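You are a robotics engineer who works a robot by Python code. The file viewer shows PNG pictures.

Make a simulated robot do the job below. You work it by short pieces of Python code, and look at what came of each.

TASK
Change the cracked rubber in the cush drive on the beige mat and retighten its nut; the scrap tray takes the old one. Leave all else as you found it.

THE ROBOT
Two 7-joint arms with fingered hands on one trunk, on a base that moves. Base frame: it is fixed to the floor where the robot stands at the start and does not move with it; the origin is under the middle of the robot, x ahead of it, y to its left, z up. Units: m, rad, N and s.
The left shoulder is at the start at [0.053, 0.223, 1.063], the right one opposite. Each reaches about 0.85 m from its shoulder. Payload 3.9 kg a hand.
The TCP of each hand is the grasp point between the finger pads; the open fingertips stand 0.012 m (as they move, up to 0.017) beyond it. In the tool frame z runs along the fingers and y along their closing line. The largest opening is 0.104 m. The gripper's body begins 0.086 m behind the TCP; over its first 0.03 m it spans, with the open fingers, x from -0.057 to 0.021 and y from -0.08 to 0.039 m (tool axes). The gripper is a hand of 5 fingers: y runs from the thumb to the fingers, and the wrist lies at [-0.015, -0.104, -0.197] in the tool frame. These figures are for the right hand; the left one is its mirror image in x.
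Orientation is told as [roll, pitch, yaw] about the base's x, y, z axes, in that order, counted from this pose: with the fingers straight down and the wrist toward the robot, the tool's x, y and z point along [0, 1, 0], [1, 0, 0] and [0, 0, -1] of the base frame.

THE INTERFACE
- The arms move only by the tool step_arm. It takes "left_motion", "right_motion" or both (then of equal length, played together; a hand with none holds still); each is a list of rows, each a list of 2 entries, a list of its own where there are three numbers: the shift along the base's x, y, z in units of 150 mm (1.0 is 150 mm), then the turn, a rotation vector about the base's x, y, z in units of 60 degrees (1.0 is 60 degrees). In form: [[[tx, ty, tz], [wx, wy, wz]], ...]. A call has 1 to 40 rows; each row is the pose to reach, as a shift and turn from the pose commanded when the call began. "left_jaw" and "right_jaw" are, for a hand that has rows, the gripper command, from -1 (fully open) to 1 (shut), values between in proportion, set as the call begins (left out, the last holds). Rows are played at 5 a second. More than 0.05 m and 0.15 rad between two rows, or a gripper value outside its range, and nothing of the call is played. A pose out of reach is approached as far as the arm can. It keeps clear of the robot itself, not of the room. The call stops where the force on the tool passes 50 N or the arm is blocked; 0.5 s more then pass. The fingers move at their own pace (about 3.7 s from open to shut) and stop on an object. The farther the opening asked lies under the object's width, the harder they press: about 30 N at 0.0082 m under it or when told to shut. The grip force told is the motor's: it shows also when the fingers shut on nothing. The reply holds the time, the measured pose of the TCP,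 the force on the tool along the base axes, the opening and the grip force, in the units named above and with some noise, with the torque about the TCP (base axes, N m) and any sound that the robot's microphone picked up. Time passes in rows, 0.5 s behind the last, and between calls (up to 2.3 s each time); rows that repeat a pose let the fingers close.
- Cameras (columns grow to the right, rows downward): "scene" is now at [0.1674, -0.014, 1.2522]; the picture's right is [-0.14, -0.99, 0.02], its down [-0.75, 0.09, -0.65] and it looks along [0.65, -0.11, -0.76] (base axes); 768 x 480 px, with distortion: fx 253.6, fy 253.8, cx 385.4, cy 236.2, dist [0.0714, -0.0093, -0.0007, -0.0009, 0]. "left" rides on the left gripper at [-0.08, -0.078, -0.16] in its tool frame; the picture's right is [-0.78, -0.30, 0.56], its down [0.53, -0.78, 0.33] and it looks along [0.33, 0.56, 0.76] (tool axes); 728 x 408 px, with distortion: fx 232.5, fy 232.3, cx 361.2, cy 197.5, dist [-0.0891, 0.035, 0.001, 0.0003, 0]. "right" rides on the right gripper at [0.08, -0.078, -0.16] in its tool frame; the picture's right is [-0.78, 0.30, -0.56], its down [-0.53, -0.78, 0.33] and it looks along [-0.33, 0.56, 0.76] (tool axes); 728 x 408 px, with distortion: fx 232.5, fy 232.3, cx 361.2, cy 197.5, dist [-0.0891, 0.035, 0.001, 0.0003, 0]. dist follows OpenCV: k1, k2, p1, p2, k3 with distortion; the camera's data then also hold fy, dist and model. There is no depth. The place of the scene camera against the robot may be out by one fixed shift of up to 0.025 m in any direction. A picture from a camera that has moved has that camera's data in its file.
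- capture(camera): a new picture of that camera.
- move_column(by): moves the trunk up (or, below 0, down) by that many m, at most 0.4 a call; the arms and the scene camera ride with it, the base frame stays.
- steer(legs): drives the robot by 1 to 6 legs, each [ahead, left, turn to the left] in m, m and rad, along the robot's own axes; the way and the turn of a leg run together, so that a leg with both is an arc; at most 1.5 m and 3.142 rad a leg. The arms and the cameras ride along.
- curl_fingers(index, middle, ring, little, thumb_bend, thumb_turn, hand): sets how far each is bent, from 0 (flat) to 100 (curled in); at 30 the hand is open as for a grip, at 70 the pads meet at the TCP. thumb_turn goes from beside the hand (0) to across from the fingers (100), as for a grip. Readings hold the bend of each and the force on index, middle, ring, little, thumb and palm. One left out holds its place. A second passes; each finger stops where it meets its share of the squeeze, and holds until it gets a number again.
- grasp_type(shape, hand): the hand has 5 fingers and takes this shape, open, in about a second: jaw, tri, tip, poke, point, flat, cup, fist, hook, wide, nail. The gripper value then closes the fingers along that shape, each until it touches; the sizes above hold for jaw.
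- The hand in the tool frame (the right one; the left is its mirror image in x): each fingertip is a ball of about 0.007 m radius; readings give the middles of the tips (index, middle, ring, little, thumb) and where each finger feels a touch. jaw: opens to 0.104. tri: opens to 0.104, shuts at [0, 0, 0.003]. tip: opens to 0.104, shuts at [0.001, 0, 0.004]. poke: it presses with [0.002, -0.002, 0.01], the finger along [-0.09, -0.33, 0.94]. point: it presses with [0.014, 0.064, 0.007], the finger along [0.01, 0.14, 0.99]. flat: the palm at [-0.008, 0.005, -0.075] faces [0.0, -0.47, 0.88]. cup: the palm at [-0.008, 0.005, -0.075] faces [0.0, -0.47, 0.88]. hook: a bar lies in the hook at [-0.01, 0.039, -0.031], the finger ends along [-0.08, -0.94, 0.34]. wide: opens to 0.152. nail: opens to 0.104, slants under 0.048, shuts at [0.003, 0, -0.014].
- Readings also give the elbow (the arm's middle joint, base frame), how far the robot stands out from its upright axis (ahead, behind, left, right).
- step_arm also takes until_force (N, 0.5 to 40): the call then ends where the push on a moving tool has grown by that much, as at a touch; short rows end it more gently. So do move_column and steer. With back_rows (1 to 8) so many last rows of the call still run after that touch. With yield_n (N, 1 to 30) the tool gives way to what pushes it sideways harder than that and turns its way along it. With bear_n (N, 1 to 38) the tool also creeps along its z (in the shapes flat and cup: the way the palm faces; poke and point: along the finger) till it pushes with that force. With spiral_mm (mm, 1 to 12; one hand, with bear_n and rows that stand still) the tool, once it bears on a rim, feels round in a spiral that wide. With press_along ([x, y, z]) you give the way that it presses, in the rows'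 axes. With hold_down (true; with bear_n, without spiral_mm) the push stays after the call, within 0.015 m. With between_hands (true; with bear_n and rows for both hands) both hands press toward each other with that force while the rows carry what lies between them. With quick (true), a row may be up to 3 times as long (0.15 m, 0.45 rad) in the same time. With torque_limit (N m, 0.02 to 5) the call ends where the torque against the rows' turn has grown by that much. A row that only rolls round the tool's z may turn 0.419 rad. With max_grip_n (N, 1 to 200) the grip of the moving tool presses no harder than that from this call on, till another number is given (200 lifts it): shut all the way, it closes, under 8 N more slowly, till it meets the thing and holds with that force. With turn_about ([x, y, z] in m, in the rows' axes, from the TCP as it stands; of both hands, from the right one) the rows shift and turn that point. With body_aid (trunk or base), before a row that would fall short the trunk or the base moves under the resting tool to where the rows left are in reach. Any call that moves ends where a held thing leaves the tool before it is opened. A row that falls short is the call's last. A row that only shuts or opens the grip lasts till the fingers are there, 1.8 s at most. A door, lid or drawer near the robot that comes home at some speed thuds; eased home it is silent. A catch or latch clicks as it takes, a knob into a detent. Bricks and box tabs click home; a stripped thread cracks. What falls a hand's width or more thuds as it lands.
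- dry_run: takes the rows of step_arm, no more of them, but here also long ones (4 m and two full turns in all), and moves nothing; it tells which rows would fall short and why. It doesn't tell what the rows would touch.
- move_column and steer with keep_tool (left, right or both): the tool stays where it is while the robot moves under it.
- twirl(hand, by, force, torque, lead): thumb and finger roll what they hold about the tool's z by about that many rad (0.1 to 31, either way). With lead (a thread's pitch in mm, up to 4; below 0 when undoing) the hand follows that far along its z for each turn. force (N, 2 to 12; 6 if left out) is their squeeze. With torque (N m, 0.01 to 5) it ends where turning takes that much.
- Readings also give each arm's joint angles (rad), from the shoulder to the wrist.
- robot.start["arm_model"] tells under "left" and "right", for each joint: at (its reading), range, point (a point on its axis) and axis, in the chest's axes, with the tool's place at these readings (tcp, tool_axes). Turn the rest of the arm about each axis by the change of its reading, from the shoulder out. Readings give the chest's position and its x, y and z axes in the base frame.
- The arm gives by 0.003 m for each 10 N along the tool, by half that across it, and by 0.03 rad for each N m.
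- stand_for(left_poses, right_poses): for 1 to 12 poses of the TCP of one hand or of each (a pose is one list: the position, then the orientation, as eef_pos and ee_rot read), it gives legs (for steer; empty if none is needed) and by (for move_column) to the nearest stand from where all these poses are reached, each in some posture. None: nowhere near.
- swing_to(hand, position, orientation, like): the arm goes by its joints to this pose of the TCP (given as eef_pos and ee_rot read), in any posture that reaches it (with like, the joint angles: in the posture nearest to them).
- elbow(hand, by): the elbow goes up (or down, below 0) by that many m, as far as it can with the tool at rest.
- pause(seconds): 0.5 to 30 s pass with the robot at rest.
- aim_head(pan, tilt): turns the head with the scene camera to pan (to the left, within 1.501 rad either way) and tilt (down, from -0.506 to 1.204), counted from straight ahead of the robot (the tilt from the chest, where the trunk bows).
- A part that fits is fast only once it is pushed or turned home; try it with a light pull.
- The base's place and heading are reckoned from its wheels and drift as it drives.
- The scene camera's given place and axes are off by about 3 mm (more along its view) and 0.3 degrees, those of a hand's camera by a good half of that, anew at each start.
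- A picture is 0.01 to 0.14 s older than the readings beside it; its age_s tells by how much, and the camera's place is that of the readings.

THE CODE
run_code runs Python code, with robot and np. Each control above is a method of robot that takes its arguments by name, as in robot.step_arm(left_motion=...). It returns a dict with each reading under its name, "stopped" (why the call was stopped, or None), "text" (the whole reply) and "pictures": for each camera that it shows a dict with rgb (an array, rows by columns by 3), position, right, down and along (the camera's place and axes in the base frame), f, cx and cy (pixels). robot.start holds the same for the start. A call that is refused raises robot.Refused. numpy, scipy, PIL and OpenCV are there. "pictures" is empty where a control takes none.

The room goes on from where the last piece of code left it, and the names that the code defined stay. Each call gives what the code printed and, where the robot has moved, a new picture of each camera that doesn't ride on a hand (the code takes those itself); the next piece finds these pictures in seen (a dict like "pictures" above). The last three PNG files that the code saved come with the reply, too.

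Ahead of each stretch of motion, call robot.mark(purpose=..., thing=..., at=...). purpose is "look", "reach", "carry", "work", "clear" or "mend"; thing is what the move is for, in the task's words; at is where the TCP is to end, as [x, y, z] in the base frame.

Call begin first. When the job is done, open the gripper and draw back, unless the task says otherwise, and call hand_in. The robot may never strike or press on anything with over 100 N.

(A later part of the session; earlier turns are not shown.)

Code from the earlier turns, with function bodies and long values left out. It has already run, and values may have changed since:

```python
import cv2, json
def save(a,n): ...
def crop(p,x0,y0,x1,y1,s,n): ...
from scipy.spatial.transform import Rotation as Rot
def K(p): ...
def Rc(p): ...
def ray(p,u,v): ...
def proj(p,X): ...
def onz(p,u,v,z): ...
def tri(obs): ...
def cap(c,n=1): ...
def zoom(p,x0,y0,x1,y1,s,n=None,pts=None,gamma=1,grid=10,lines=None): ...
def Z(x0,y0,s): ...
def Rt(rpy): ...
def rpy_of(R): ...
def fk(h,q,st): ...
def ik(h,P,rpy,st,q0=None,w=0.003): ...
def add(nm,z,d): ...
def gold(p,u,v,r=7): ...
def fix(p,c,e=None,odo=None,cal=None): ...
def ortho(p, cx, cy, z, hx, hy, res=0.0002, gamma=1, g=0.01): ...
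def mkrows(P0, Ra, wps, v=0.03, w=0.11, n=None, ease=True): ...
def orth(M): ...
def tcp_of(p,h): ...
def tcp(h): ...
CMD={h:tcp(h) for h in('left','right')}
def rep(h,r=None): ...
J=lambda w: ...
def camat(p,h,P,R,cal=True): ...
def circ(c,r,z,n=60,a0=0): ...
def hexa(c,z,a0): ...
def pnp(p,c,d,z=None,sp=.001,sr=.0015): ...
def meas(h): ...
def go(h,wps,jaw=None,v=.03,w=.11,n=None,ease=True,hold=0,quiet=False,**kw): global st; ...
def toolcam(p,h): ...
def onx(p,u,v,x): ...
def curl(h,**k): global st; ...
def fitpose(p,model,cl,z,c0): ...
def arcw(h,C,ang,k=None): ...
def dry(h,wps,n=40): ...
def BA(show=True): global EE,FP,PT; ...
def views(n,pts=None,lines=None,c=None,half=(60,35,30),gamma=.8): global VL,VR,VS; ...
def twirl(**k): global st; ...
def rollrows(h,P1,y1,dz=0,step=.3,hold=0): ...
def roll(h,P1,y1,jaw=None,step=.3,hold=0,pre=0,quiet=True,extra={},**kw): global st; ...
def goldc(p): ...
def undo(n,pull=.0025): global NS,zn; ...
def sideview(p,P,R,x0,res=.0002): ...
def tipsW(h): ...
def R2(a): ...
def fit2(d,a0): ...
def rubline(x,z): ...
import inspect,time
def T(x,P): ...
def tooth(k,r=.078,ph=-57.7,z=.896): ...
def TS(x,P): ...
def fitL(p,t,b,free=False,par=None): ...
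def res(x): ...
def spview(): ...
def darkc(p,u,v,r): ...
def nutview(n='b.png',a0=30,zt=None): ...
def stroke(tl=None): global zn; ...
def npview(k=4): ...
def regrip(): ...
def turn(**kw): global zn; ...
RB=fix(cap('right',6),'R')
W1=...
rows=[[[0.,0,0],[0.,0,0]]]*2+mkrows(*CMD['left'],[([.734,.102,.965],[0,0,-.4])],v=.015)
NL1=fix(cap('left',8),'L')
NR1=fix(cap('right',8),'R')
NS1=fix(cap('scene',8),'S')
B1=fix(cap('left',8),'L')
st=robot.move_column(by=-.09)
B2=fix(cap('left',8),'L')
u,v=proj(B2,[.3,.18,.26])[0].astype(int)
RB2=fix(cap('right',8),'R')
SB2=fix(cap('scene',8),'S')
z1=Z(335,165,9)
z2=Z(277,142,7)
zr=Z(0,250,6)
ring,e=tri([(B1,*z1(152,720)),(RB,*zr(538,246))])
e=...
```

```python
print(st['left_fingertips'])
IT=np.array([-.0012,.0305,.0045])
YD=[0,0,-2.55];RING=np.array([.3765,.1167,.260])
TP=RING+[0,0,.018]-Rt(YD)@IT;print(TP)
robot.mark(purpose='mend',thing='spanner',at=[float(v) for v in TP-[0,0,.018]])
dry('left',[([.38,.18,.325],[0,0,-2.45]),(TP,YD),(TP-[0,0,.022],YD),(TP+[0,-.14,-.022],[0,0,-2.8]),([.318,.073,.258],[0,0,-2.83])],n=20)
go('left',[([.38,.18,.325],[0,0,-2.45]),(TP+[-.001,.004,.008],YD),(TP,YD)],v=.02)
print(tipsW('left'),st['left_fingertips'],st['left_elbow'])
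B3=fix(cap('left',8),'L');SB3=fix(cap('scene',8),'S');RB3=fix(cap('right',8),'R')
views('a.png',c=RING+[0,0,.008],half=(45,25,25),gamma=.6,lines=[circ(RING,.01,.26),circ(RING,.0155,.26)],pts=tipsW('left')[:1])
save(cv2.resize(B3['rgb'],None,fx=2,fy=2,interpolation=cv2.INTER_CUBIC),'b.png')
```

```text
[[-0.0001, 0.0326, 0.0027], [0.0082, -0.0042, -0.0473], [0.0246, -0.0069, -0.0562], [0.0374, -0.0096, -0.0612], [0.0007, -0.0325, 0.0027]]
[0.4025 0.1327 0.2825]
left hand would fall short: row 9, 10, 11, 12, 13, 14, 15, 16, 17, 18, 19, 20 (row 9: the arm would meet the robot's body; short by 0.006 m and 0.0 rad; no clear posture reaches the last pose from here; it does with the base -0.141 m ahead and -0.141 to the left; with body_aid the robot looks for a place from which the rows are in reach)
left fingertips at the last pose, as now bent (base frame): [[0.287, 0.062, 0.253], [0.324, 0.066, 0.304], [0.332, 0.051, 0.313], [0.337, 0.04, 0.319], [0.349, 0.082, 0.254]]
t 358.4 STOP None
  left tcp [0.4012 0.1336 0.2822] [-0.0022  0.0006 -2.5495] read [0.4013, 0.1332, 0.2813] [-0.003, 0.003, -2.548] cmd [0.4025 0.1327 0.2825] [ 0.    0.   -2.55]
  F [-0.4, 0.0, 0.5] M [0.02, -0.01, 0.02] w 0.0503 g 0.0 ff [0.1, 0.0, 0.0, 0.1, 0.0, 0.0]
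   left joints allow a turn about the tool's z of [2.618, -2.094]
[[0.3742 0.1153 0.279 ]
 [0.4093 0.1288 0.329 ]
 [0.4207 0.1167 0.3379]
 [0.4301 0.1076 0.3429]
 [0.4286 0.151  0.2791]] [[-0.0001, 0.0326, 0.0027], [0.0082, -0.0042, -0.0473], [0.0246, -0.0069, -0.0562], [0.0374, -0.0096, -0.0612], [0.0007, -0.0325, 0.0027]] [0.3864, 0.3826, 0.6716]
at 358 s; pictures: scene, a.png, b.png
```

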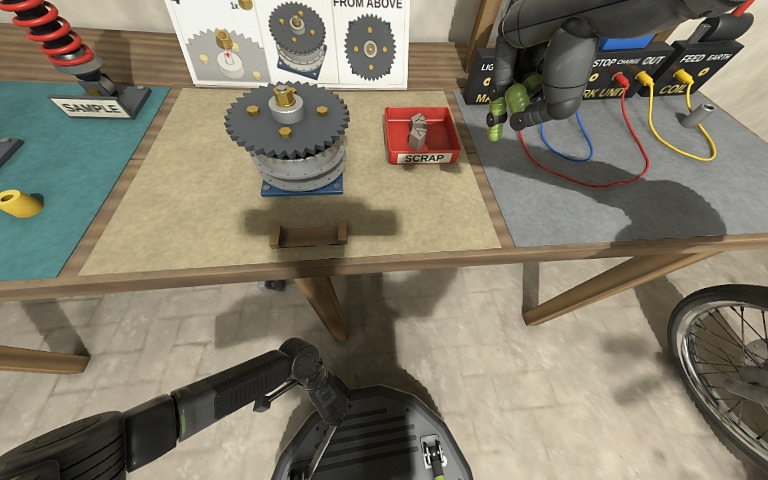

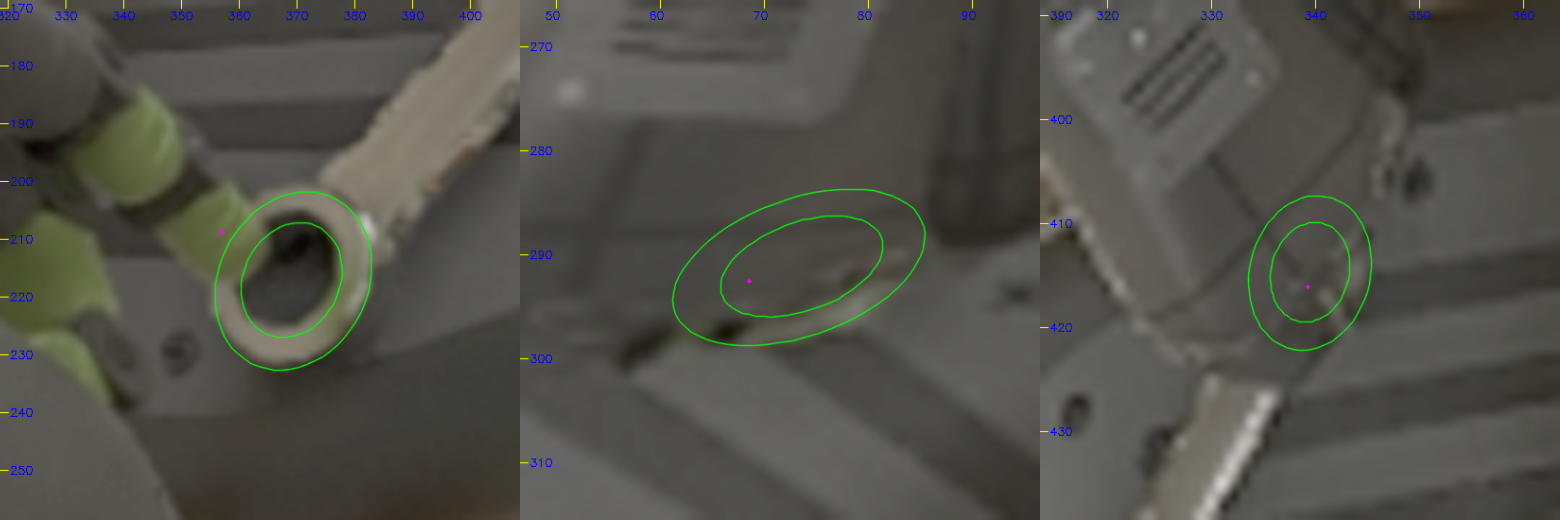

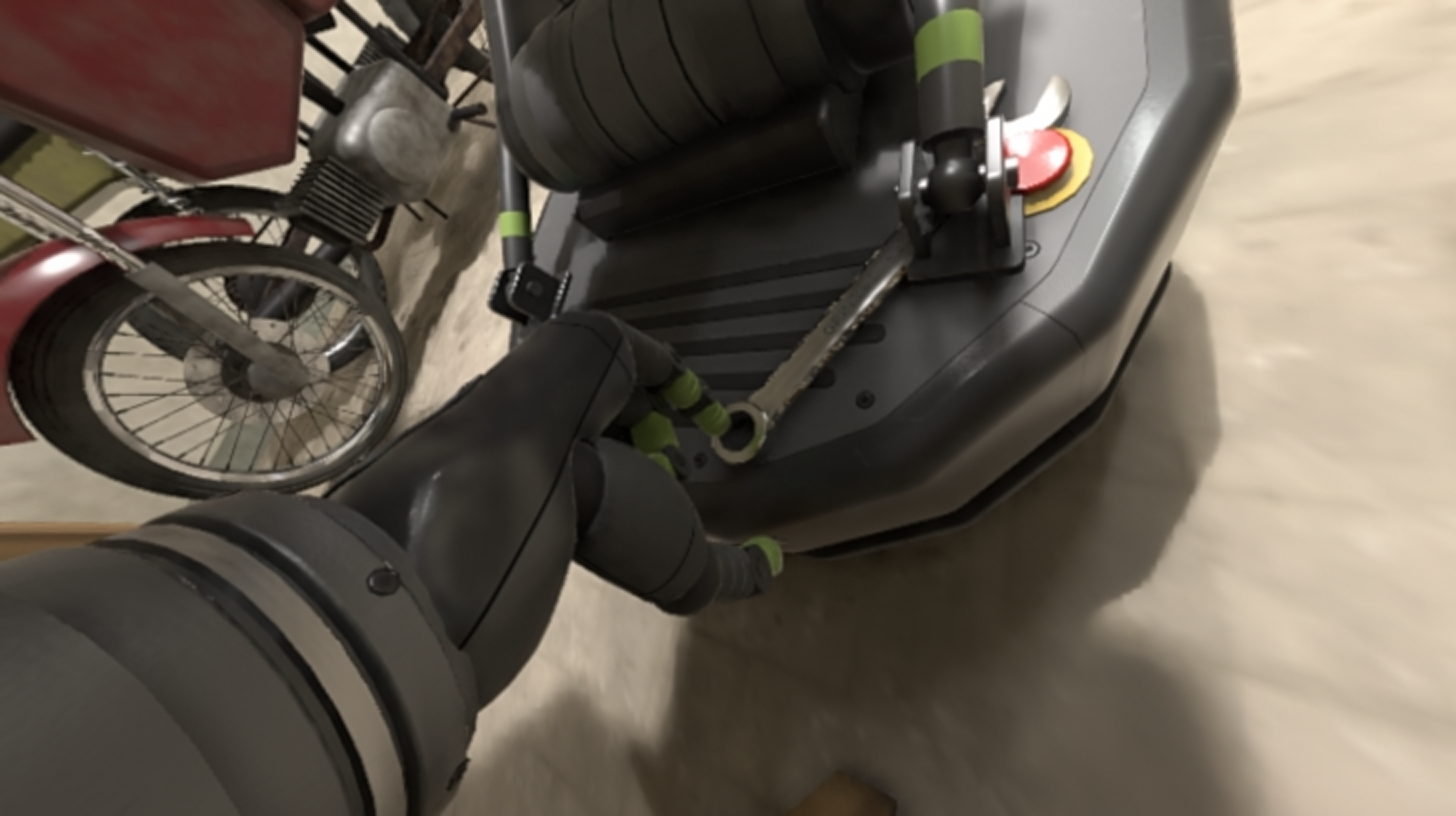

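```python
def dq(h,wps,n=6):
    t=robot.dry_run(**{h+'_motion':mkrows(*CMD[h],wps,n=n,ease=False)})['text'];return t
P0=CMD['left'][0]
for z in (.275,.272,.27,.268,.266,.264,.262,.26,.257):
    print(z,dq('left',[([.4045,.134,z],YD)],n=3)[:150].replace('\n',' | '))
print()
for z in (.272,.268,.266,.264,.262,.26):
    print(z,dq('left',[([.318,.073,.285],[0,0,-2.83]),([.318,.073,z],[0,0,-2.83])],n=12)[:150].replace('\n',' | '))
```

```text
0.275 every row is in reach | left fingertips at the last pose, as now bent (base frame): [[0.377, 0.115, 0.27], [0.412, 0.129, 0.321], [0.424, 0.116, 0.33], 
0.272 every row is in reach | left fingertips at the last pose, as now bent (base frame): [[0.377, 0.115, 0.267], [0.412, 0.129, 0.318], [0.424, 0.116, 0.327]
0.27 every row is in reach | left fingertips at the last pose, as now bent (base frame): [[0.377, 0.115, 0.265], [0.412, 0.129, 0.316], [0.424, 0.116, 0.325]
0.268 every row is in reach | left fingertips at the last pose, as now bent (base frame): [[0.377, 0.115, 0.263], [0.412, 0.129, 0.314], [0.424, 0.116, 0.323]
0.266 every row is in reach | left fingertips at the last pose, as now bent (base frame): [[0.377, 0.115, 0.261], [0.412, 0.129, 0.312], [0.424, 0.116, 0.321]
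0.264 every row is in reach | left fingertips at the last pose, as now bent (base frame): [[0.377, 0.115, 0.259], [0.412, 0.129, 0.31], [0.424, 0.116, 0.319],
0.262 left hand would fall short: row 3 (row 3: the arm would meet the robot's body; short by 0.004 m and 0.0 rad; no clear posture reaches the last pose fr
0.26 left hand would fall short: row 3 (row 3: the arm would meet the robot's body; short by 0.007 m and 0.0 rad; no clear posture reaches the last pose fr
0.257 left hand would fall short: row 3 (row 3: the arm would meet the robot's body; short by 0.01 m and 0.0 rad; no clear posture reaches the last pose fro

0.272 every row is in reach | left fingertips at the last pose, as now bent (base frame): [[0.287, 0.062, 0.267], [0.324, 0.066, 0.318], [0.332, 0.051, 0.327]
0.268 every row is in reach | left fingertips at the last pose, as now bent (base frame): [[0.287, 0.062, 0.263], [0.324, 0.066, 0.314], [0.332, 0.051, 0.323]
0.266 every row is in reach | left fingertips at the last pose, as now bent (base frame): [[0.287, 0.062, 0.261], [0.324, 0.066, 0.312], [0.332, 0.051, 0.321]
0.264 every row is in reach | left fingertips at the last pose, as now bent (base frame): [[0.287, 0.062, 0.259], [0.324, 0.066, 0.31], [0.332, 0.051, 0.319],
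0.262 left hand would fall short: row 12 (row 12: the arm would meet the robot's body; short by 0.004 m and 0.0 rad; no clear posture reaches the last pose 
0.26 left hand would fall short: row 12 (row 12: the arm would meet the robot's body; short by 0.007 m and 0.0 rad; no clear posture reaches the last pose
at 358 s; pictures: scene
```

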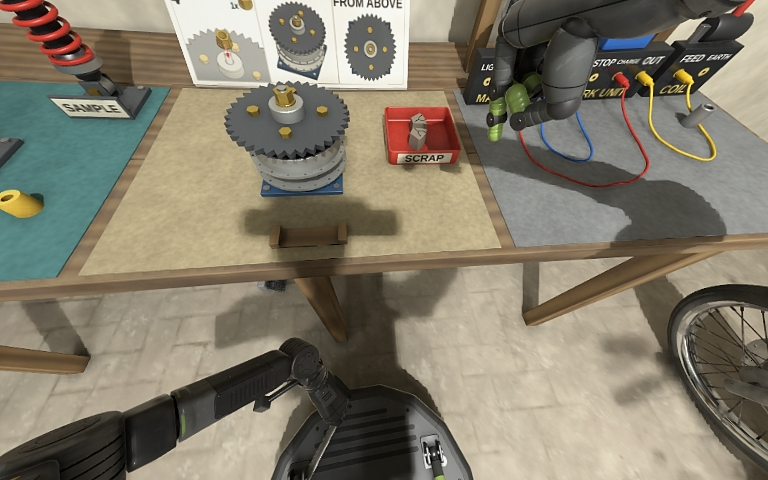

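```python
import re
BC=np.array([.168,.049])
def short(t):
    m=re.search(r'short by ([\d.]+) m',t);return (float(m.group(1)) if m else 0,'body' in t.split('short by')[0] if m else False)
IT=np.array([-.0005,.0326,.0045])
def probe(ang,zt):
    yaw=np.radians(ang)-np.pi;r_=[0,0,yaw];u=np.array([np.cos(np.radians(ang)),np.sin(np.radians(ang))])
    lo,hi=.22,.32
    for i in range(6):
        r=(lo+hi)/2;P=np.r_[BC+r*u,zt]-Rt(r_)@IT
        t=dq('left',[(np.r_[P[:2],.285],r_),(P,r_)],n=8);s=short(t)
        if s[0]>0 and not s[1]: print('   other:',t[:140]);return None
        if s[0]>0: lo=r
        else: hi=r
    return round(hi,4)
t0_=time.time()
for ang in (0,20,40):
    print(ang,[(z,probe(ang,z)) for z in (.255,.245,.235)],round(time.time()-t0_))
# table leg
print('leg foot',onz(SB2,340,342,0),onz(SB2,333,340,0),onz(SB2,347,340,0))
print(tri([(SB2,340,342),(B1,373,343),(B2,355,348)]))
```

```text
other: left hand would fall short: row 8 (row 8: the arm is stretched; short by 0.019 m and 0.0 rad; the last pose is in reach with the trunk moved
   other: left hand would fall short: row 7, 8 (row 7: the arm is stretched; short by 0.004 m and 0.017 rad; the last pose is in reach with the trunk 
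   other: left hand would fall short: row 8 (row 8: the arm is stretched; short by 0.027 m and 0.0 rad; no clear posture reaches the last pose from he
0 [(0.255, None), (0.245, None), (0.235, None)] 2
20 [(0.255, 0.2762), (0.245, 0.2794), (0.235, 0.2856)] 5
40 [(0.255, 0.2747), (0.245, 0.2794), (0.235, 0.2856)] 9
leg foot [0.6011 0.133  0.    ] [0.6126 0.1603 0.    ] [0.6045 0.105  0.    ]
(array([0.6081, 0.1374, 0.005 ]), [array([-1.3, -1.9]), array([ 0.6, -2.4]), array([-0.2, -1.6])])
at 358 s; pictures: scene
```

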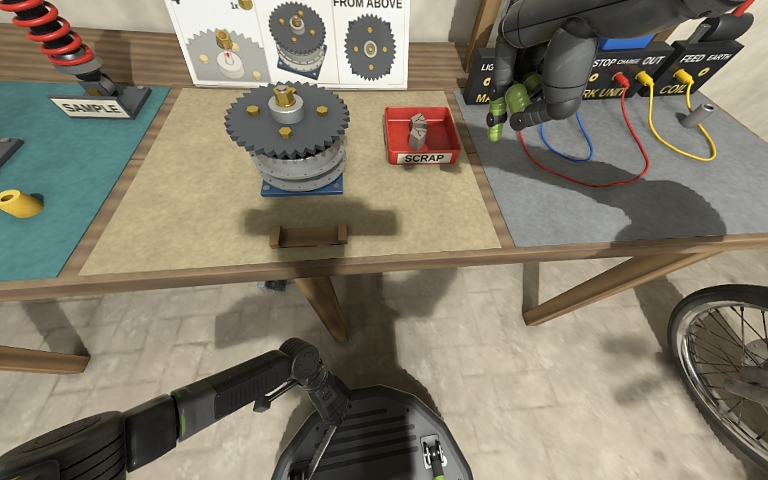

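```python
def meas(h):
    P,R=tcp(h);return (P+np.array(st[h+'_eef_pos']))/2,Rot.from_matrix([R,Rt(st[h+'_ee_rot'])]).mean().as_matrix()
PU=lambda d,t:[0,np.radians(90-t),np.radians(d-180)]
stH={'chest position':[0.187,0.0495,1.0668],'chest axes':[[0.9881,-0.0022,-0.1537],[0.0023,1.0,0.0006],[0.1537,-0.0009,0.9881]],'left_joint angles':st['left_joint angles']}
print(st['chest position'],st['chest axes'],st['trunk travel left (down, up)'],st['left_joint angles'])
for q0 in ([.6,.4,-1.3,1.,-1.7,.7,-1.2],[.6,.4,-1.3,1.,1.4,-.7,1.9]):
    q=np.array(q0);print()
    for P,r,s_ in [([.455,.14,.256],PU(258,5),st),([.455,.14,.256],PU(258,15),st),([.455,.14,.30],PU(258,5),st),([.42,.2,.40],PU(262,5),st),([.42,.2,.49],PU(262,5),stH),([.40,.3,.65],PU(275,5),stH),([.42,.38,.8],PU(295,5),stH),([.46,.42,.92],PU(315,5),stH),([.6,.38,.97],PU(335,5),stH),([.777,.257,.92],PU(345,5),stH),([.82,.24,.92],PU(330,5),stH),([.602,.17,.822],PU(356,30),stH)]:
        q,e,m=ik('left',np.array(P),r,s_,q);print(P,np.round(q,2),round(e,4),round(m,2),'elbow',np.round(fk('left',q,s_)[2][3],3))
save(np.vstack([np.hstack([zoom(globals()[n],280,150,520,330,2,gamma=.7,grid=0) for n in r]) for r in (['L5','L6','L7'],['L8','L9','L10'],['L11','L12','L14'])]),'a.png')
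```

```text
[0.2305, 0.05, 0.9669] [[0.9521, -0.0019, -0.3058], [0.0022, 1.0, 0.0007], [0.3058, -0.0013, 0.9521]] [-0.095, 0.296] [0.698, 0.41, -1.466, 1.236, 1.325, -0.995, -1.88]

[0.455, 0.14, 0.256] [ 0.5   0.29 -0.88  0.53 -1.28  0.93 -2.46] 0.0001 0.49 elbow [0.34  0.35  0.646]
[0.455, 0.14, 0.256] [ 0.49  0.44 -1.13  0.88 -1.41  0.67 -2.06] 0.0 0.84 elbow [0.332 0.396 0.659]
[0.455, 0.14, 0.3] [ 0.43  0.48 -0.96  0.96 -1.34  0.85 -2.18] 0.0 0.83 elbow [0.314 0.409 0.661]
[0.42, 0.2, 0.4] [ 0.21  0.88 -0.87  1.55 -1.34  0.75 -1.93] 0.0 0.96 elbow [0.259 0.515 0.735]
[0.42, 0.2, 0.49] [ 0.18  0.8  -0.9   1.4  -1.31  0.82 -1.96] 0.0 1.04 elbow [0.244 0.496 0.823]
[0.4, 0.3, 0.65] [-0.12  1.48 -0.8   1.95 -0.67  0.52 -2.14] 0.0 0.57 elbow [0.228 0.597 1.015]
[0.42, 0.38, 0.8] [ 0.99  2.04 -1.7   2.2  -0.42  0.63 -2.03] 0.0 0.31 elbow [0.127 0.573 1.147]
[0.46, 0.42, 0.92] [ 1.36  2.33 -1.52  2.33 -0.7   0.77 -1.26] 0.0001 0.18 elbow [0.03  0.524 1.137]
[0.6, 0.38, 0.97] [ 1.21  1.88 -1.03  2.4  -1.58  0.66  0.2 ] 0.0001 0.11 elbow [0.158 0.589 1.113]
[0.777, 0.257, 0.92] [ 1.48  1.   -1.35  2.03 -2.3   1.06  0.9 ] 0.0 0.49 elbow [0.415 0.536 1.02 ]
[0.82, 0.24, 0.92] [ 1.48  0.95 -1.31  1.78 -1.98  0.86  0.38] 0.0 0.73 elbow [0.428 0.526 1.016]
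[0.602, 0.17, 0.822] [ 1.75  0.68 -1.8   2.34 -2.11  1.43  1.67] 0.0001 0.17 elbow [0.493 0.461 1.065]

[0.455, 0.14, 0.256] [ 0.44  0.22 -0.53  0.53  1.52 -1.03  0.7 ] 0.0 0.49 elbow [0.327 0.334 0.639]
[0.455, 0.14, 0.256] [ 0.36  0.35 -0.74  0.88  1.39 -0.83  1.08] 0.0 0.75 elbow [0.298 0.372 0.645]
[0.455, 0.14, 0.3] [ 0.32  0.38 -0.63  0.96  1.52 -1.    0.98] 0.0 0.79 elbow [0.287 0.384 0.648]
[0.42, 0.2, 0.4] [ 0.03  0.73 -0.53  1.55  1.58 -0.96  1.25] 0.0 0.96 elbow [0.214 0.483 0.71 ]
[0.42, 0.2, 0.49] [ 0.02  0.67 -0.57  1.4   1.6  -1.01  1.22] 0.0 1.0 elbow [0.207 0.467 0.799]
[0.4, 0.3, 0.65] [-0.58  0.77  0.23  1.95  1.65 -1.22  1.47] 0.0 0.57 elbow [0.085 0.504 0.877]
[0.42, 0.38, 0.8] [-0.69  0.59  0.9   2.2   1.78 -1.53  1.86] 0.0 0.31 elbow [0.038 0.467 0.876]
[0.46, 0.42, 0.92] [-0.64  0.69  1.26  2.33  1.89 -1.52  2.41] 0.0001 0.18 elbow [0.059 0.496 0.889]
[0.6, 0.38, 0.97] [-1.15  1.24  1.44  2.31  1.71 -0.86  3.  ] 0.0359 0.0 elbow [0.142 0.588 1.036]
[0.777, 0.257, 0.92] [-0.57  2.57  0.2   2.01  2.86  0.28  2.67] 0.0451 0.0 elbow [0.424 0.446 1.256]
[0.82, 0.24, 0.92] [-0.69  2.57  0.36  1.77  2.86  0.03  2.5 ] 0.0097 0.0 elbow [0.447 0.443 1.232]
[0.602, 0.17, 0.822] [-0.62  2.57  0.07  2.43  2.86  0.41  2.8 ] 0.1374 0.0 elbow [0.433 0.448 1.245]
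at 358 s; pictures: a.png
```

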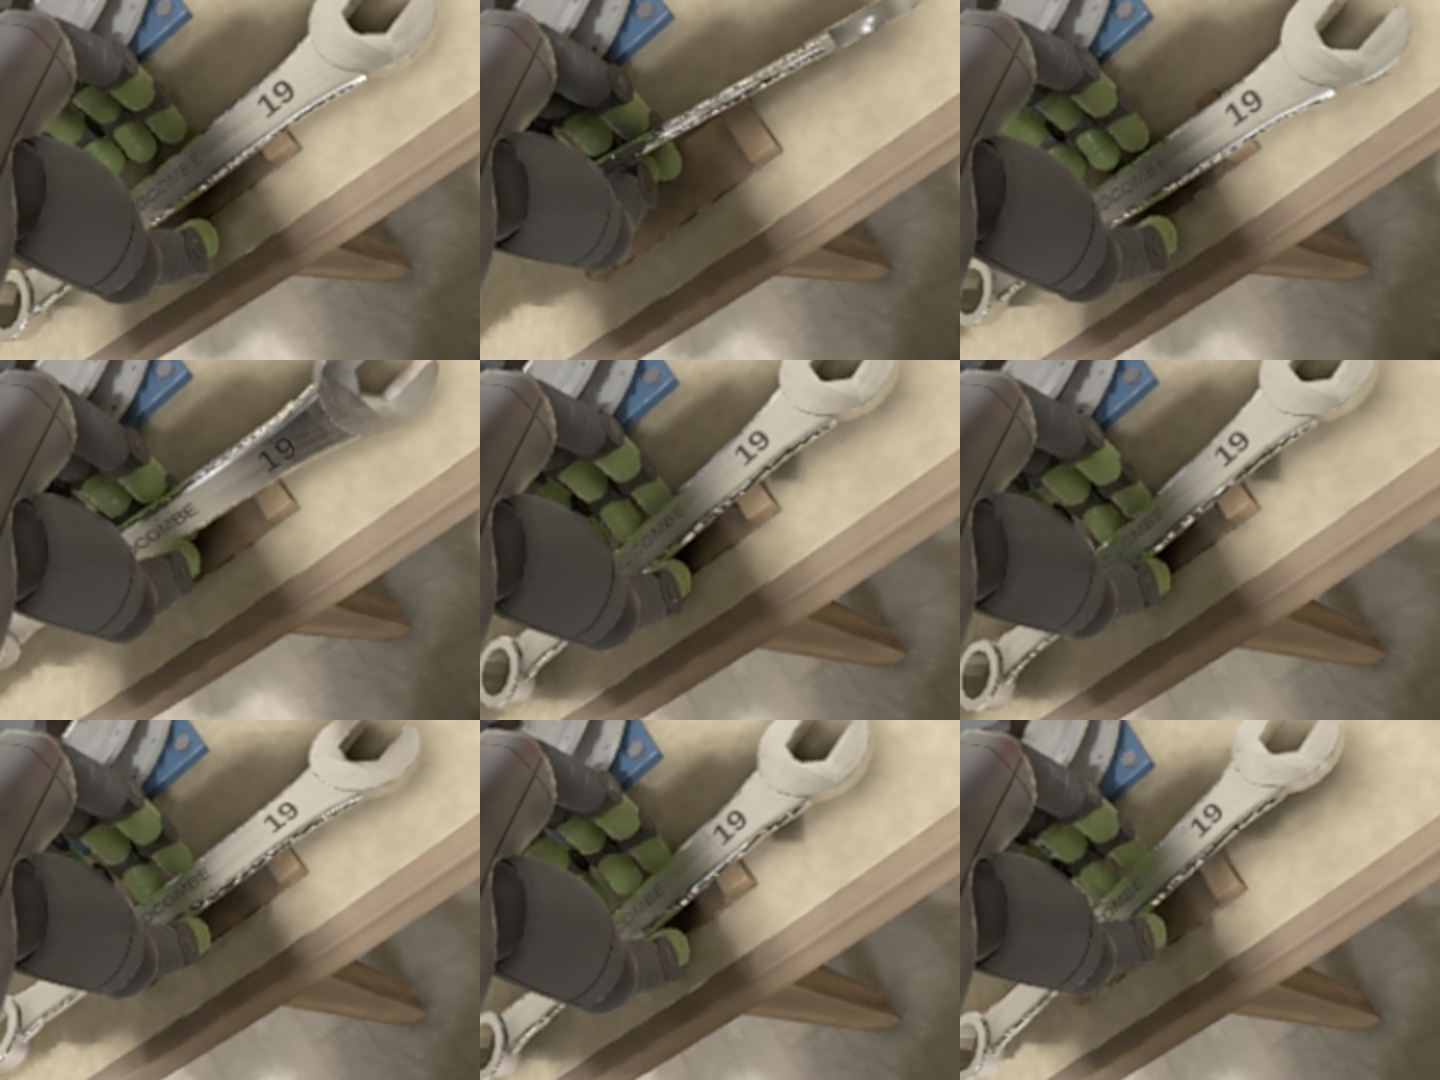

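```python
print(tri([(B1,*z1(152,720)),(RB,*zr(538,246)),(B3,369.5,216.5)]))
def tipat(x,y,z,yaw): r_=[0,0,yaw];return (np.array([x,y,z])-Rt(r_)@IT+[.001,0,0],r_)
print(tipat(.3765,.1167,.2612,-2.55))
go('left',[tipat(.3765,.1167,.272,-2.55),tipat(.3765,.1167,.2612,-2.55)],v=.004,until_force=3)
print(tipsW('left')[0])
def ringview(n,c):
    global BL
    BL=fix(cap('left',6),'L');u,v=proj(BL,c)[0].astype(int)
    save(np.hstack([zoom(BL,u-35,v-35,u+35,v+35,9,gamma=.55),zoom(BL,320,40,600,250,3,gamma=.55,grid=0)]),n)
ringview('a.png',RING)
if not st['stopped']:
    robot.mark(purpose='mend',thing='spanner',at=[float(v) for v in tipat(.425,.07,.2612,-2.3)[0]])
    go('left',[tipat(.425,.07,.2612,-2.3)],v=.005,until_force=6)
    print(tipsW('left')[0]);ringview('b.png',[.425,.07,.26])
```

```text
(array([0.3762, 0.1166, 0.2598]), [array([0.2, 0.5]), array([-0.4,  0.3]), array([-0.6,  0.1])])
(array([0.4048, 0.1345, 0.2657]), [0, 0, -2.55])
t 359.9 STOP None
  left tcp [0.4037 0.1358 0.2655] [-0.003   0.0019 -2.5491] read [0.4046, 0.1346, 0.2645] [-0.003, 0.003, -2.548] cmd [0.4048 0.1345 0.2657] [ 0.    0.   -2.55]
  F [0.2, 0.0, 0.6] M [0.02, 0.01, 0.02] w 0.0503 g 0.2 ff [0.1, 0.1, 0.0, 0.0, 0.1, 0.1]
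   left joints allow a turn about the tool's z of [2.618, -2.094]
[0.3771 0.1171 0.2622]
t 363.4 STOP None
  left tcp [0.4459 0.0938 0.2659] [-0.0017  0.0023 -2.3052] read [0.4473, 0.0933, 0.2656] [-0.001, 0.002, -2.3] cmd [0.4481 0.094  0.2657] [ 0.   0.  -2.3]
  F [-0.8, 0.0, 0.1] M [0.02, 0.0, -0.05] w 0.0502 g 0.1 ff [0.7, 0.1, 0.0, 0.0, 0.1, 0.0]
   left_touch [[0.0046, 0.033, 0.0058], None, None, None, None]
   left joints allow a turn about the tool's z of [2.443, -1.745]
[0.4247 0.0693 0.263 ]
at 363 s; pictures: scene, a.png, b.png
```

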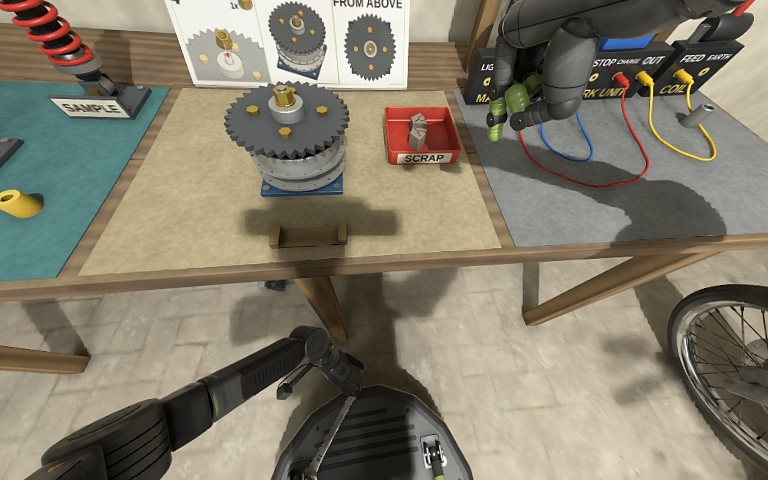

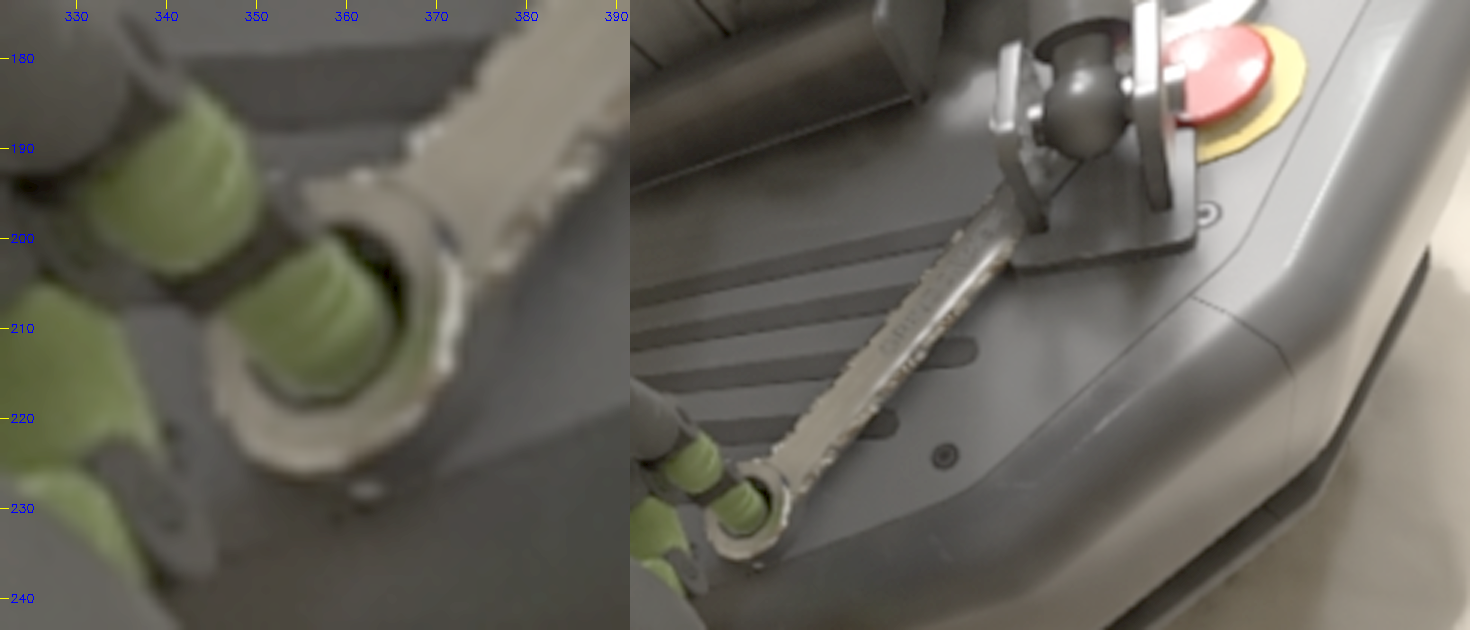

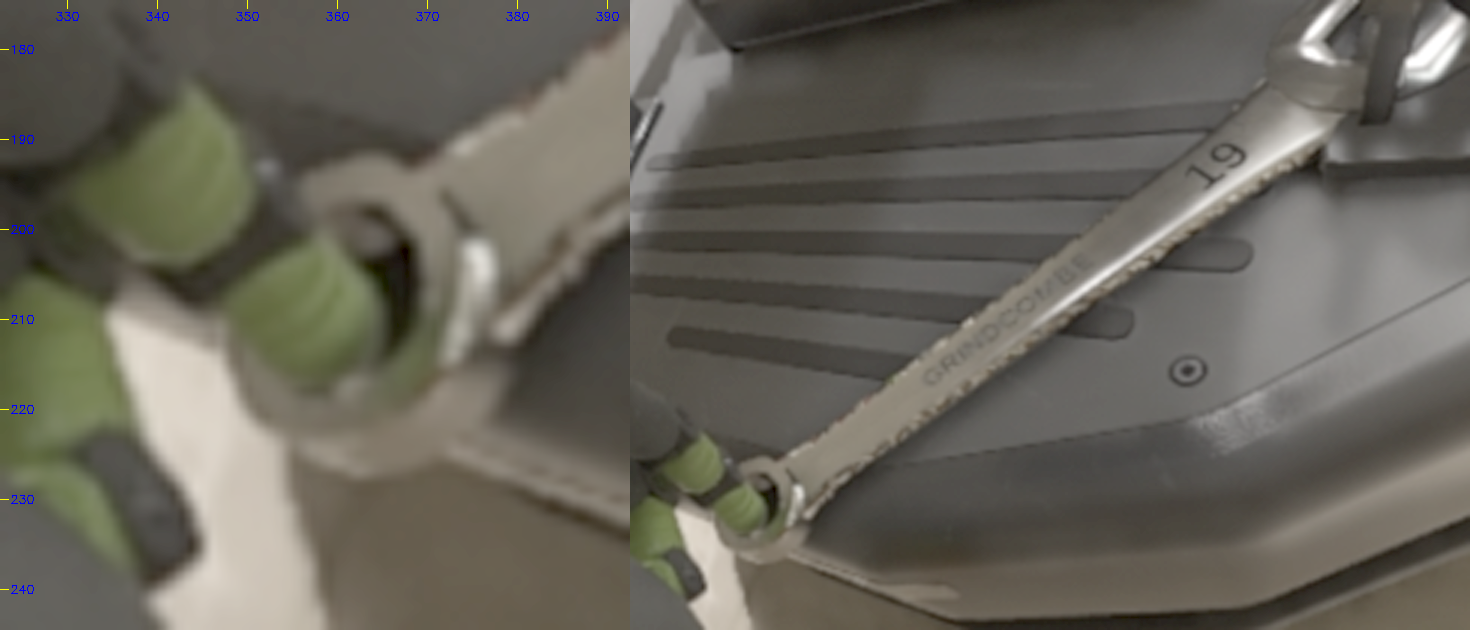

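```python
BLa=BL
robot.mark(purpose='mend',thing='spanner',at=[float(v) for v in tipat(.485,.105,.254,-1.75)[0]])
go('left',[tipat(.445,.056,.2612,-2.15)],v=.005,until_force=6)
print(tipsW('left')[0]);ringview('a.png',[.445,.056,.26]);BLb=BL
print(dq('left',[tipat(.452,.054,.257,-2.1),tipat(.463,.055,.254,-2.0),tipat(.477,.075,.254,-1.88),tipat(.484,.105,.254,-1.75)],n=12))
```

```text
t 365.1 STOP None
  left tcp [0.4633 0.083  0.2647] [-0.0077  0.0021 -2.1495] read [0.4629, 0.0822, 0.2639] [-0.004, 0.002, -2.149] cmd [0.4643 0.083  0.2657] [ 0.    0.   -2.15]
  F [-0.4, 0.9, 0.1] M [0.0, -0.01, 0.0] w 0.0486 g 0.1 ff [1.2, 0.0, 0.0, 0.0, 0.1, 0.0]
   left_touch [[0.005, 0.0334, 0.0053], None, None, None, None]
   left joints allow a turn about the tool's z of [2.094, -1.571]
[0.4452 0.0554 0.2615]
every row is in reach
left fingertips at the last pose, as now bent (base frame): [[0.485, 0.105, 0.254], [0.499, 0.139, 0.305], [0.517, 0.139, 0.314], [0.529, 0.138, 0.32], [0.497, 0.169, 0.255]]
at 365 s; pictures: scene, a.png
```

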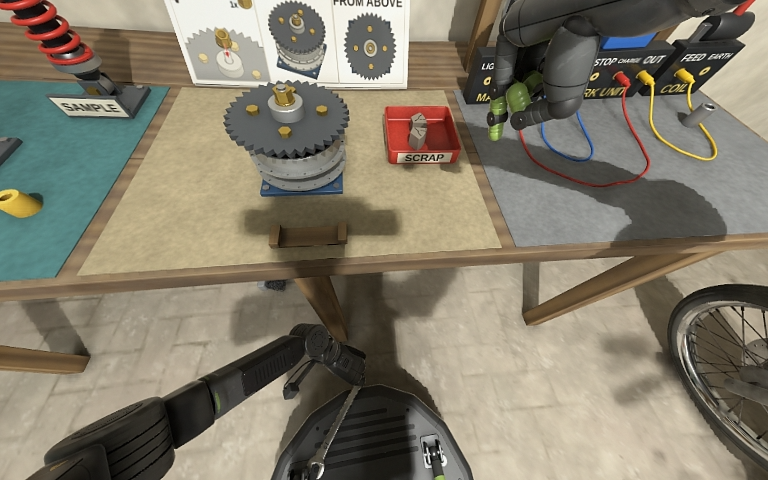

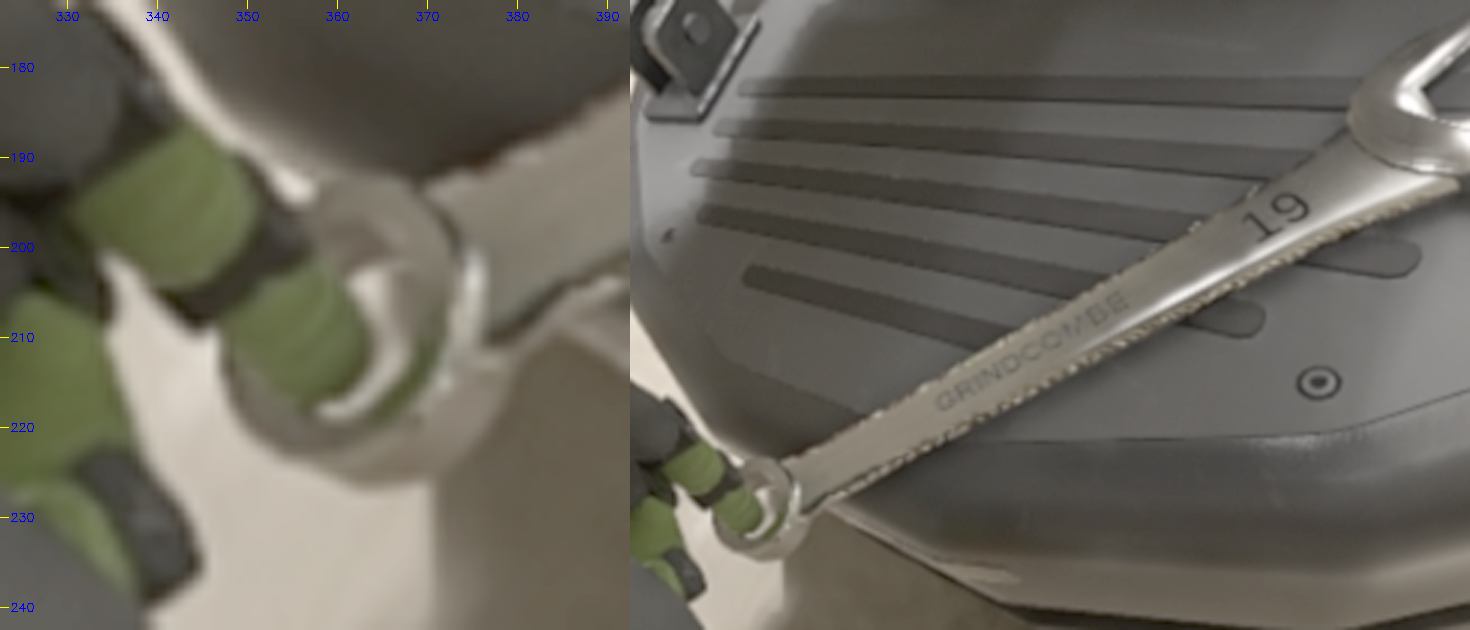

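```python
go('left',[tipat(.450,.055,.257,-2.12),tipat(.463,.056,.254,-2.0),tipat(.476,.075,.254,-1.88),tipat(.482,.105,.254,-1.75)],v=.005,until_force=6)
print(tipsW('left')[0],st['left_elbow']);ringview('a.png',[.48,.105,.257]);BLc=BL;SBc=fix(cap('scene',8),'S');RBc=fix(cap('right',8),'R')
def orth(p,z=.256,L=[]):
    cx,cy,hx,hy,res=.39,.14,.14,.11,.0004
    a=ortho(p,cx,cy,z,hx,hy,res,.6,.02)
    for l in [circ(BC,.268,z,200)]+L:
        cv2.polylines(a,[np.c_[(cy+hy-l[:,1])/res,(cx+hx-l[:,0])/res].round().astype(np.int32)],False,(0,255,0),1,cv2.LINE_AA)
    return a
save(np.hstack([orth(p) for p in (BLc,SBc,RBc)]),'b.png')
```

```text
t 369.0 STOP None
  left tcp [0.4882 0.1378 0.2574] [-0.0016  0.0036 -1.7522] read [0.4882, 0.1368, 0.2569] [-0.002, 0.003, -1.752] cmd [0.4893 0.137  0.2585] [ 0.    0.   -1.75]
  F [0.4, 0.3, -0.2] M [-0.02, -0.05, 0.02] w 0.051 g 0.0 ff [0.5, 0.0, 0.0, 0.0, 0.0, 0.0]
   left_touch [[-0.0035, 0.0282, 0.004], None, None, None, None]
   left joints allow a turn about the tool's z of [2.443, -1.396]
[0.4822 0.1052 0.2543] [0.3625, 0.3913, 0.6643]
at 369 s; pictures: scene, a.png, b.png
```

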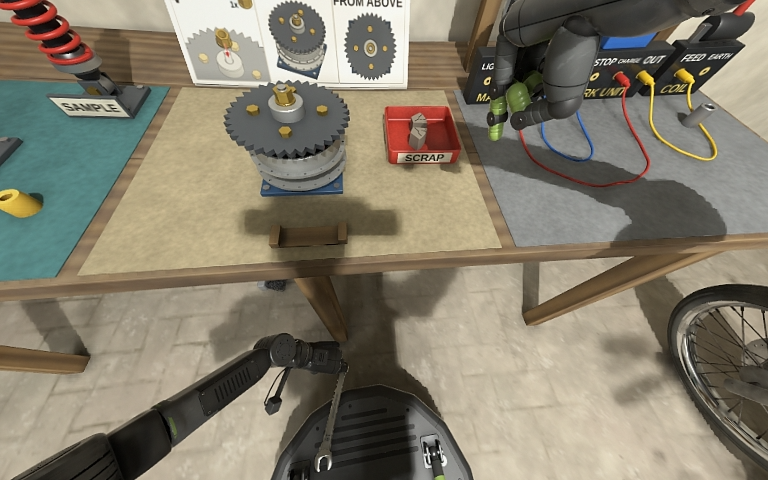

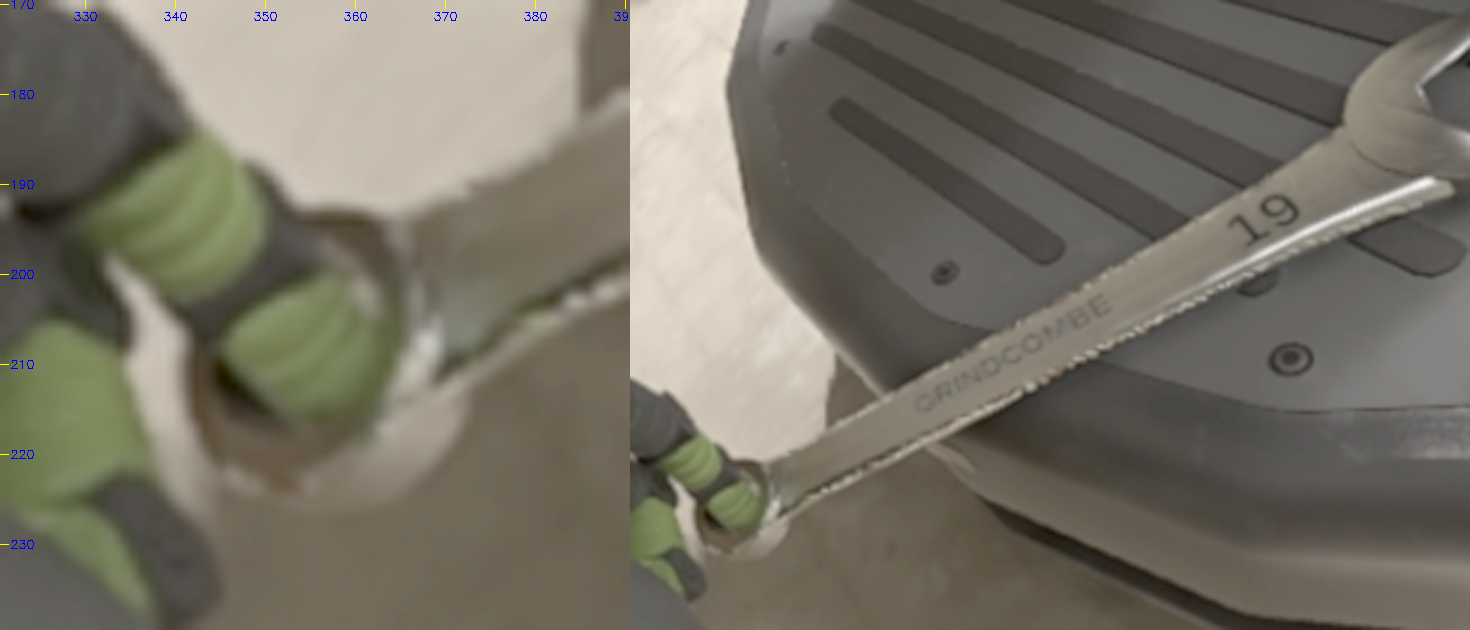

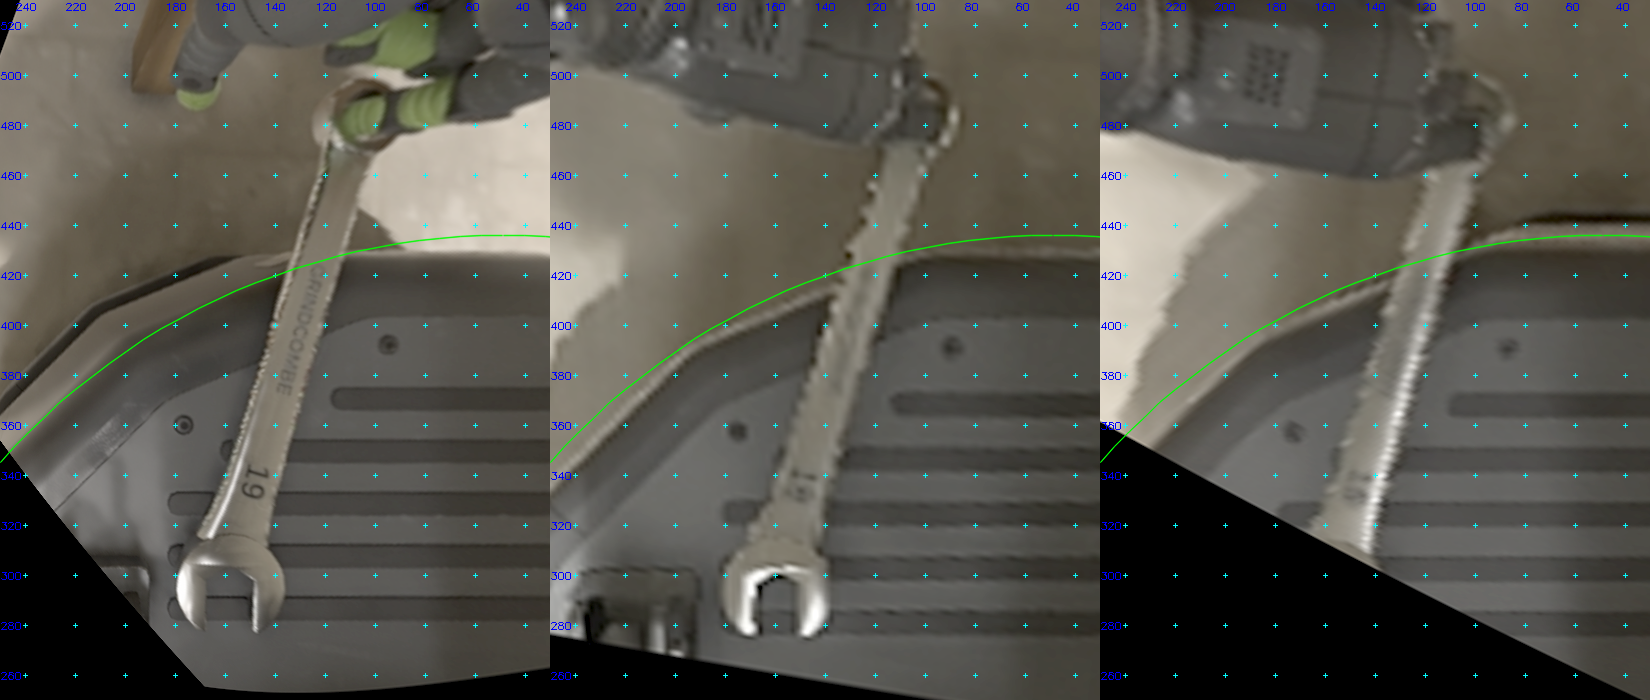

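```python
robot.mark(purpose='mend',thing='spanner',at=[float(v) for v in tipat(.511,.0965,.254,-1.6)[0]])
go('left',[tipat(.511,.0965,.254,-1.6)],v=.004,until_force=6)
print(tipsW('left')[0]);BLd=fix(cap('left',6),'L')
go('left',[tipat(.5085,.0972,.2555,-1.6),tipat(.508,.0973,.275,-1.6),tipat(.50,.12,.31,-1.6)],v=.008)
BLe=fix(cap('left',8),'L');SBe=fix(cap('scene',8),'S');RBe=fix(cap('right',8),'R')
save(np.hstack([orth(p) for p in (BLe,SBe,RBe)]),'b.png');save(cv2.resize(BLe['rgb'],None,fx=2,fy=2,interpolation=cv2.INTER_CUBIC),'a.png')
print(st['left_joint angles'],st['chest position'])
```

```text
Traceback (most recent call last):
  File "code9", line 6, in tcp_of
    R=orth(Rc(p).T@MR[h]);return np.array(p['position'])-R@MT[h],R
  File "code122", line 5, in orth
    a=ortho(p,cx,cy,z,hx,hy,res,.6,.02)
  File "code7", line 46, in ortho
    uv=proj(p,np.c_[X.ravel(),Y.ravel(),np.full(X.size,z)]).reshape(*X.shape,2).astype(np.float32)
       ~~~~^^^^^^^^^^^^^^^^^^^^^^^^^^^^^^^^^^^^^^^^^^^^^^^^
  File "code2", line 11, in proj
    X=np.atleast_2d(np.array(X,float)); c=(X-np.array(p['position']))@Rc(p).T
                                                      ~^^^^^^^^^^^^
IndexError: only integers, slices (`:`), ellipsis (`...`), numpy.newaxis (`None`) and integer or boolean arrays are valid indices
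at 371 s; pictures: scene
```

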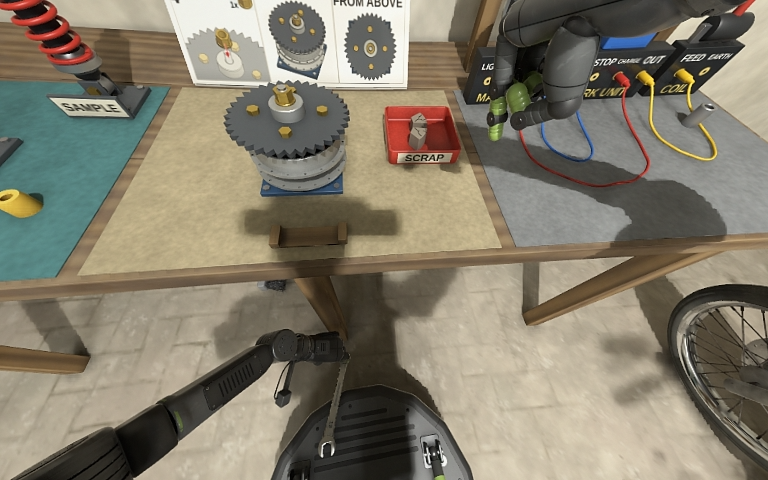

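```python
baseview=orth
def orth(R): U,_,V=np.linalg.svd(R);return U@V
rep('left');print(tipsW('left')[0]);BLd=fix(cap('left',6),'L')
if not st['stopped']:
    go('left',[tipat(.5085,.0972,.2555,-1.6),tipat(.508,.0973,.275,-1.6),tipat(.50,.12,.31,-1.6)],v=.008)
BLe=fix(cap('left',8),'L');SBe=fix(cap('scene',8),'S');RBe=fix(cap('right',8),'R')
save(np.hstack([baseview(p) for p in (BLe,SBe,RBe)]),'b.png');save(cv2.resize(BLe['rgb'],None,fx=2,fy=2,interpolation=cv2.INTER_CUBIC),'a.png')
print(st['left_joint angles'],st['chest position'])
```

```text
t 371.2 STOP None
  left tcp [0.512  0.13   0.2572] [-0.0015  0.0015 -1.5978] read [0.5125, 0.1297, 0.256] [0.0, 0.005, -1.6] cmd [0.5135 0.1291 0.2585] [ 0.   0.  -1.6]
  F [-1.0, 0.3, 0.9] M [0.02, 0.01, -0.01] w 0.0505 g 0.0 ff [1.1, 0.0, 0.0, 0.0, 0.0, 0.0]
   left_touch [[0.0052, 0.0347, 0.0034], None, None, None, None]
   left joints allow a turn about the tool's z of [1.571, -1.222]
[0.5112 0.0973 0.2538]
t 374.7 STOP None
  left tcp [0.5016 0.1513 0.3139] [-0.0002  0.0024 -1.5997] read [0.5023, 0.1533, 0.3132] [0.0, 0.005, -1.598] cmd [0.5025 0.1526 0.3145] [ 0.   0.  -1.6]
  F [-1.1, 0.4, 0.4] M [-0.02, 0.02, -0.01] w 0.0498 g 0.1 ff [0.0, 0.0, 0.1, 0.0, 0.0, 0.0]
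   left joints allow a turn about the tool's z of [3.316, -1.396]
[0.602, 0.593, -1.203, 1.388, 1.306, -0.62, -1.225] [0.2315, 0.0497, 0.9669]
at 375 s; pictures: scene, b.png, a.png
```

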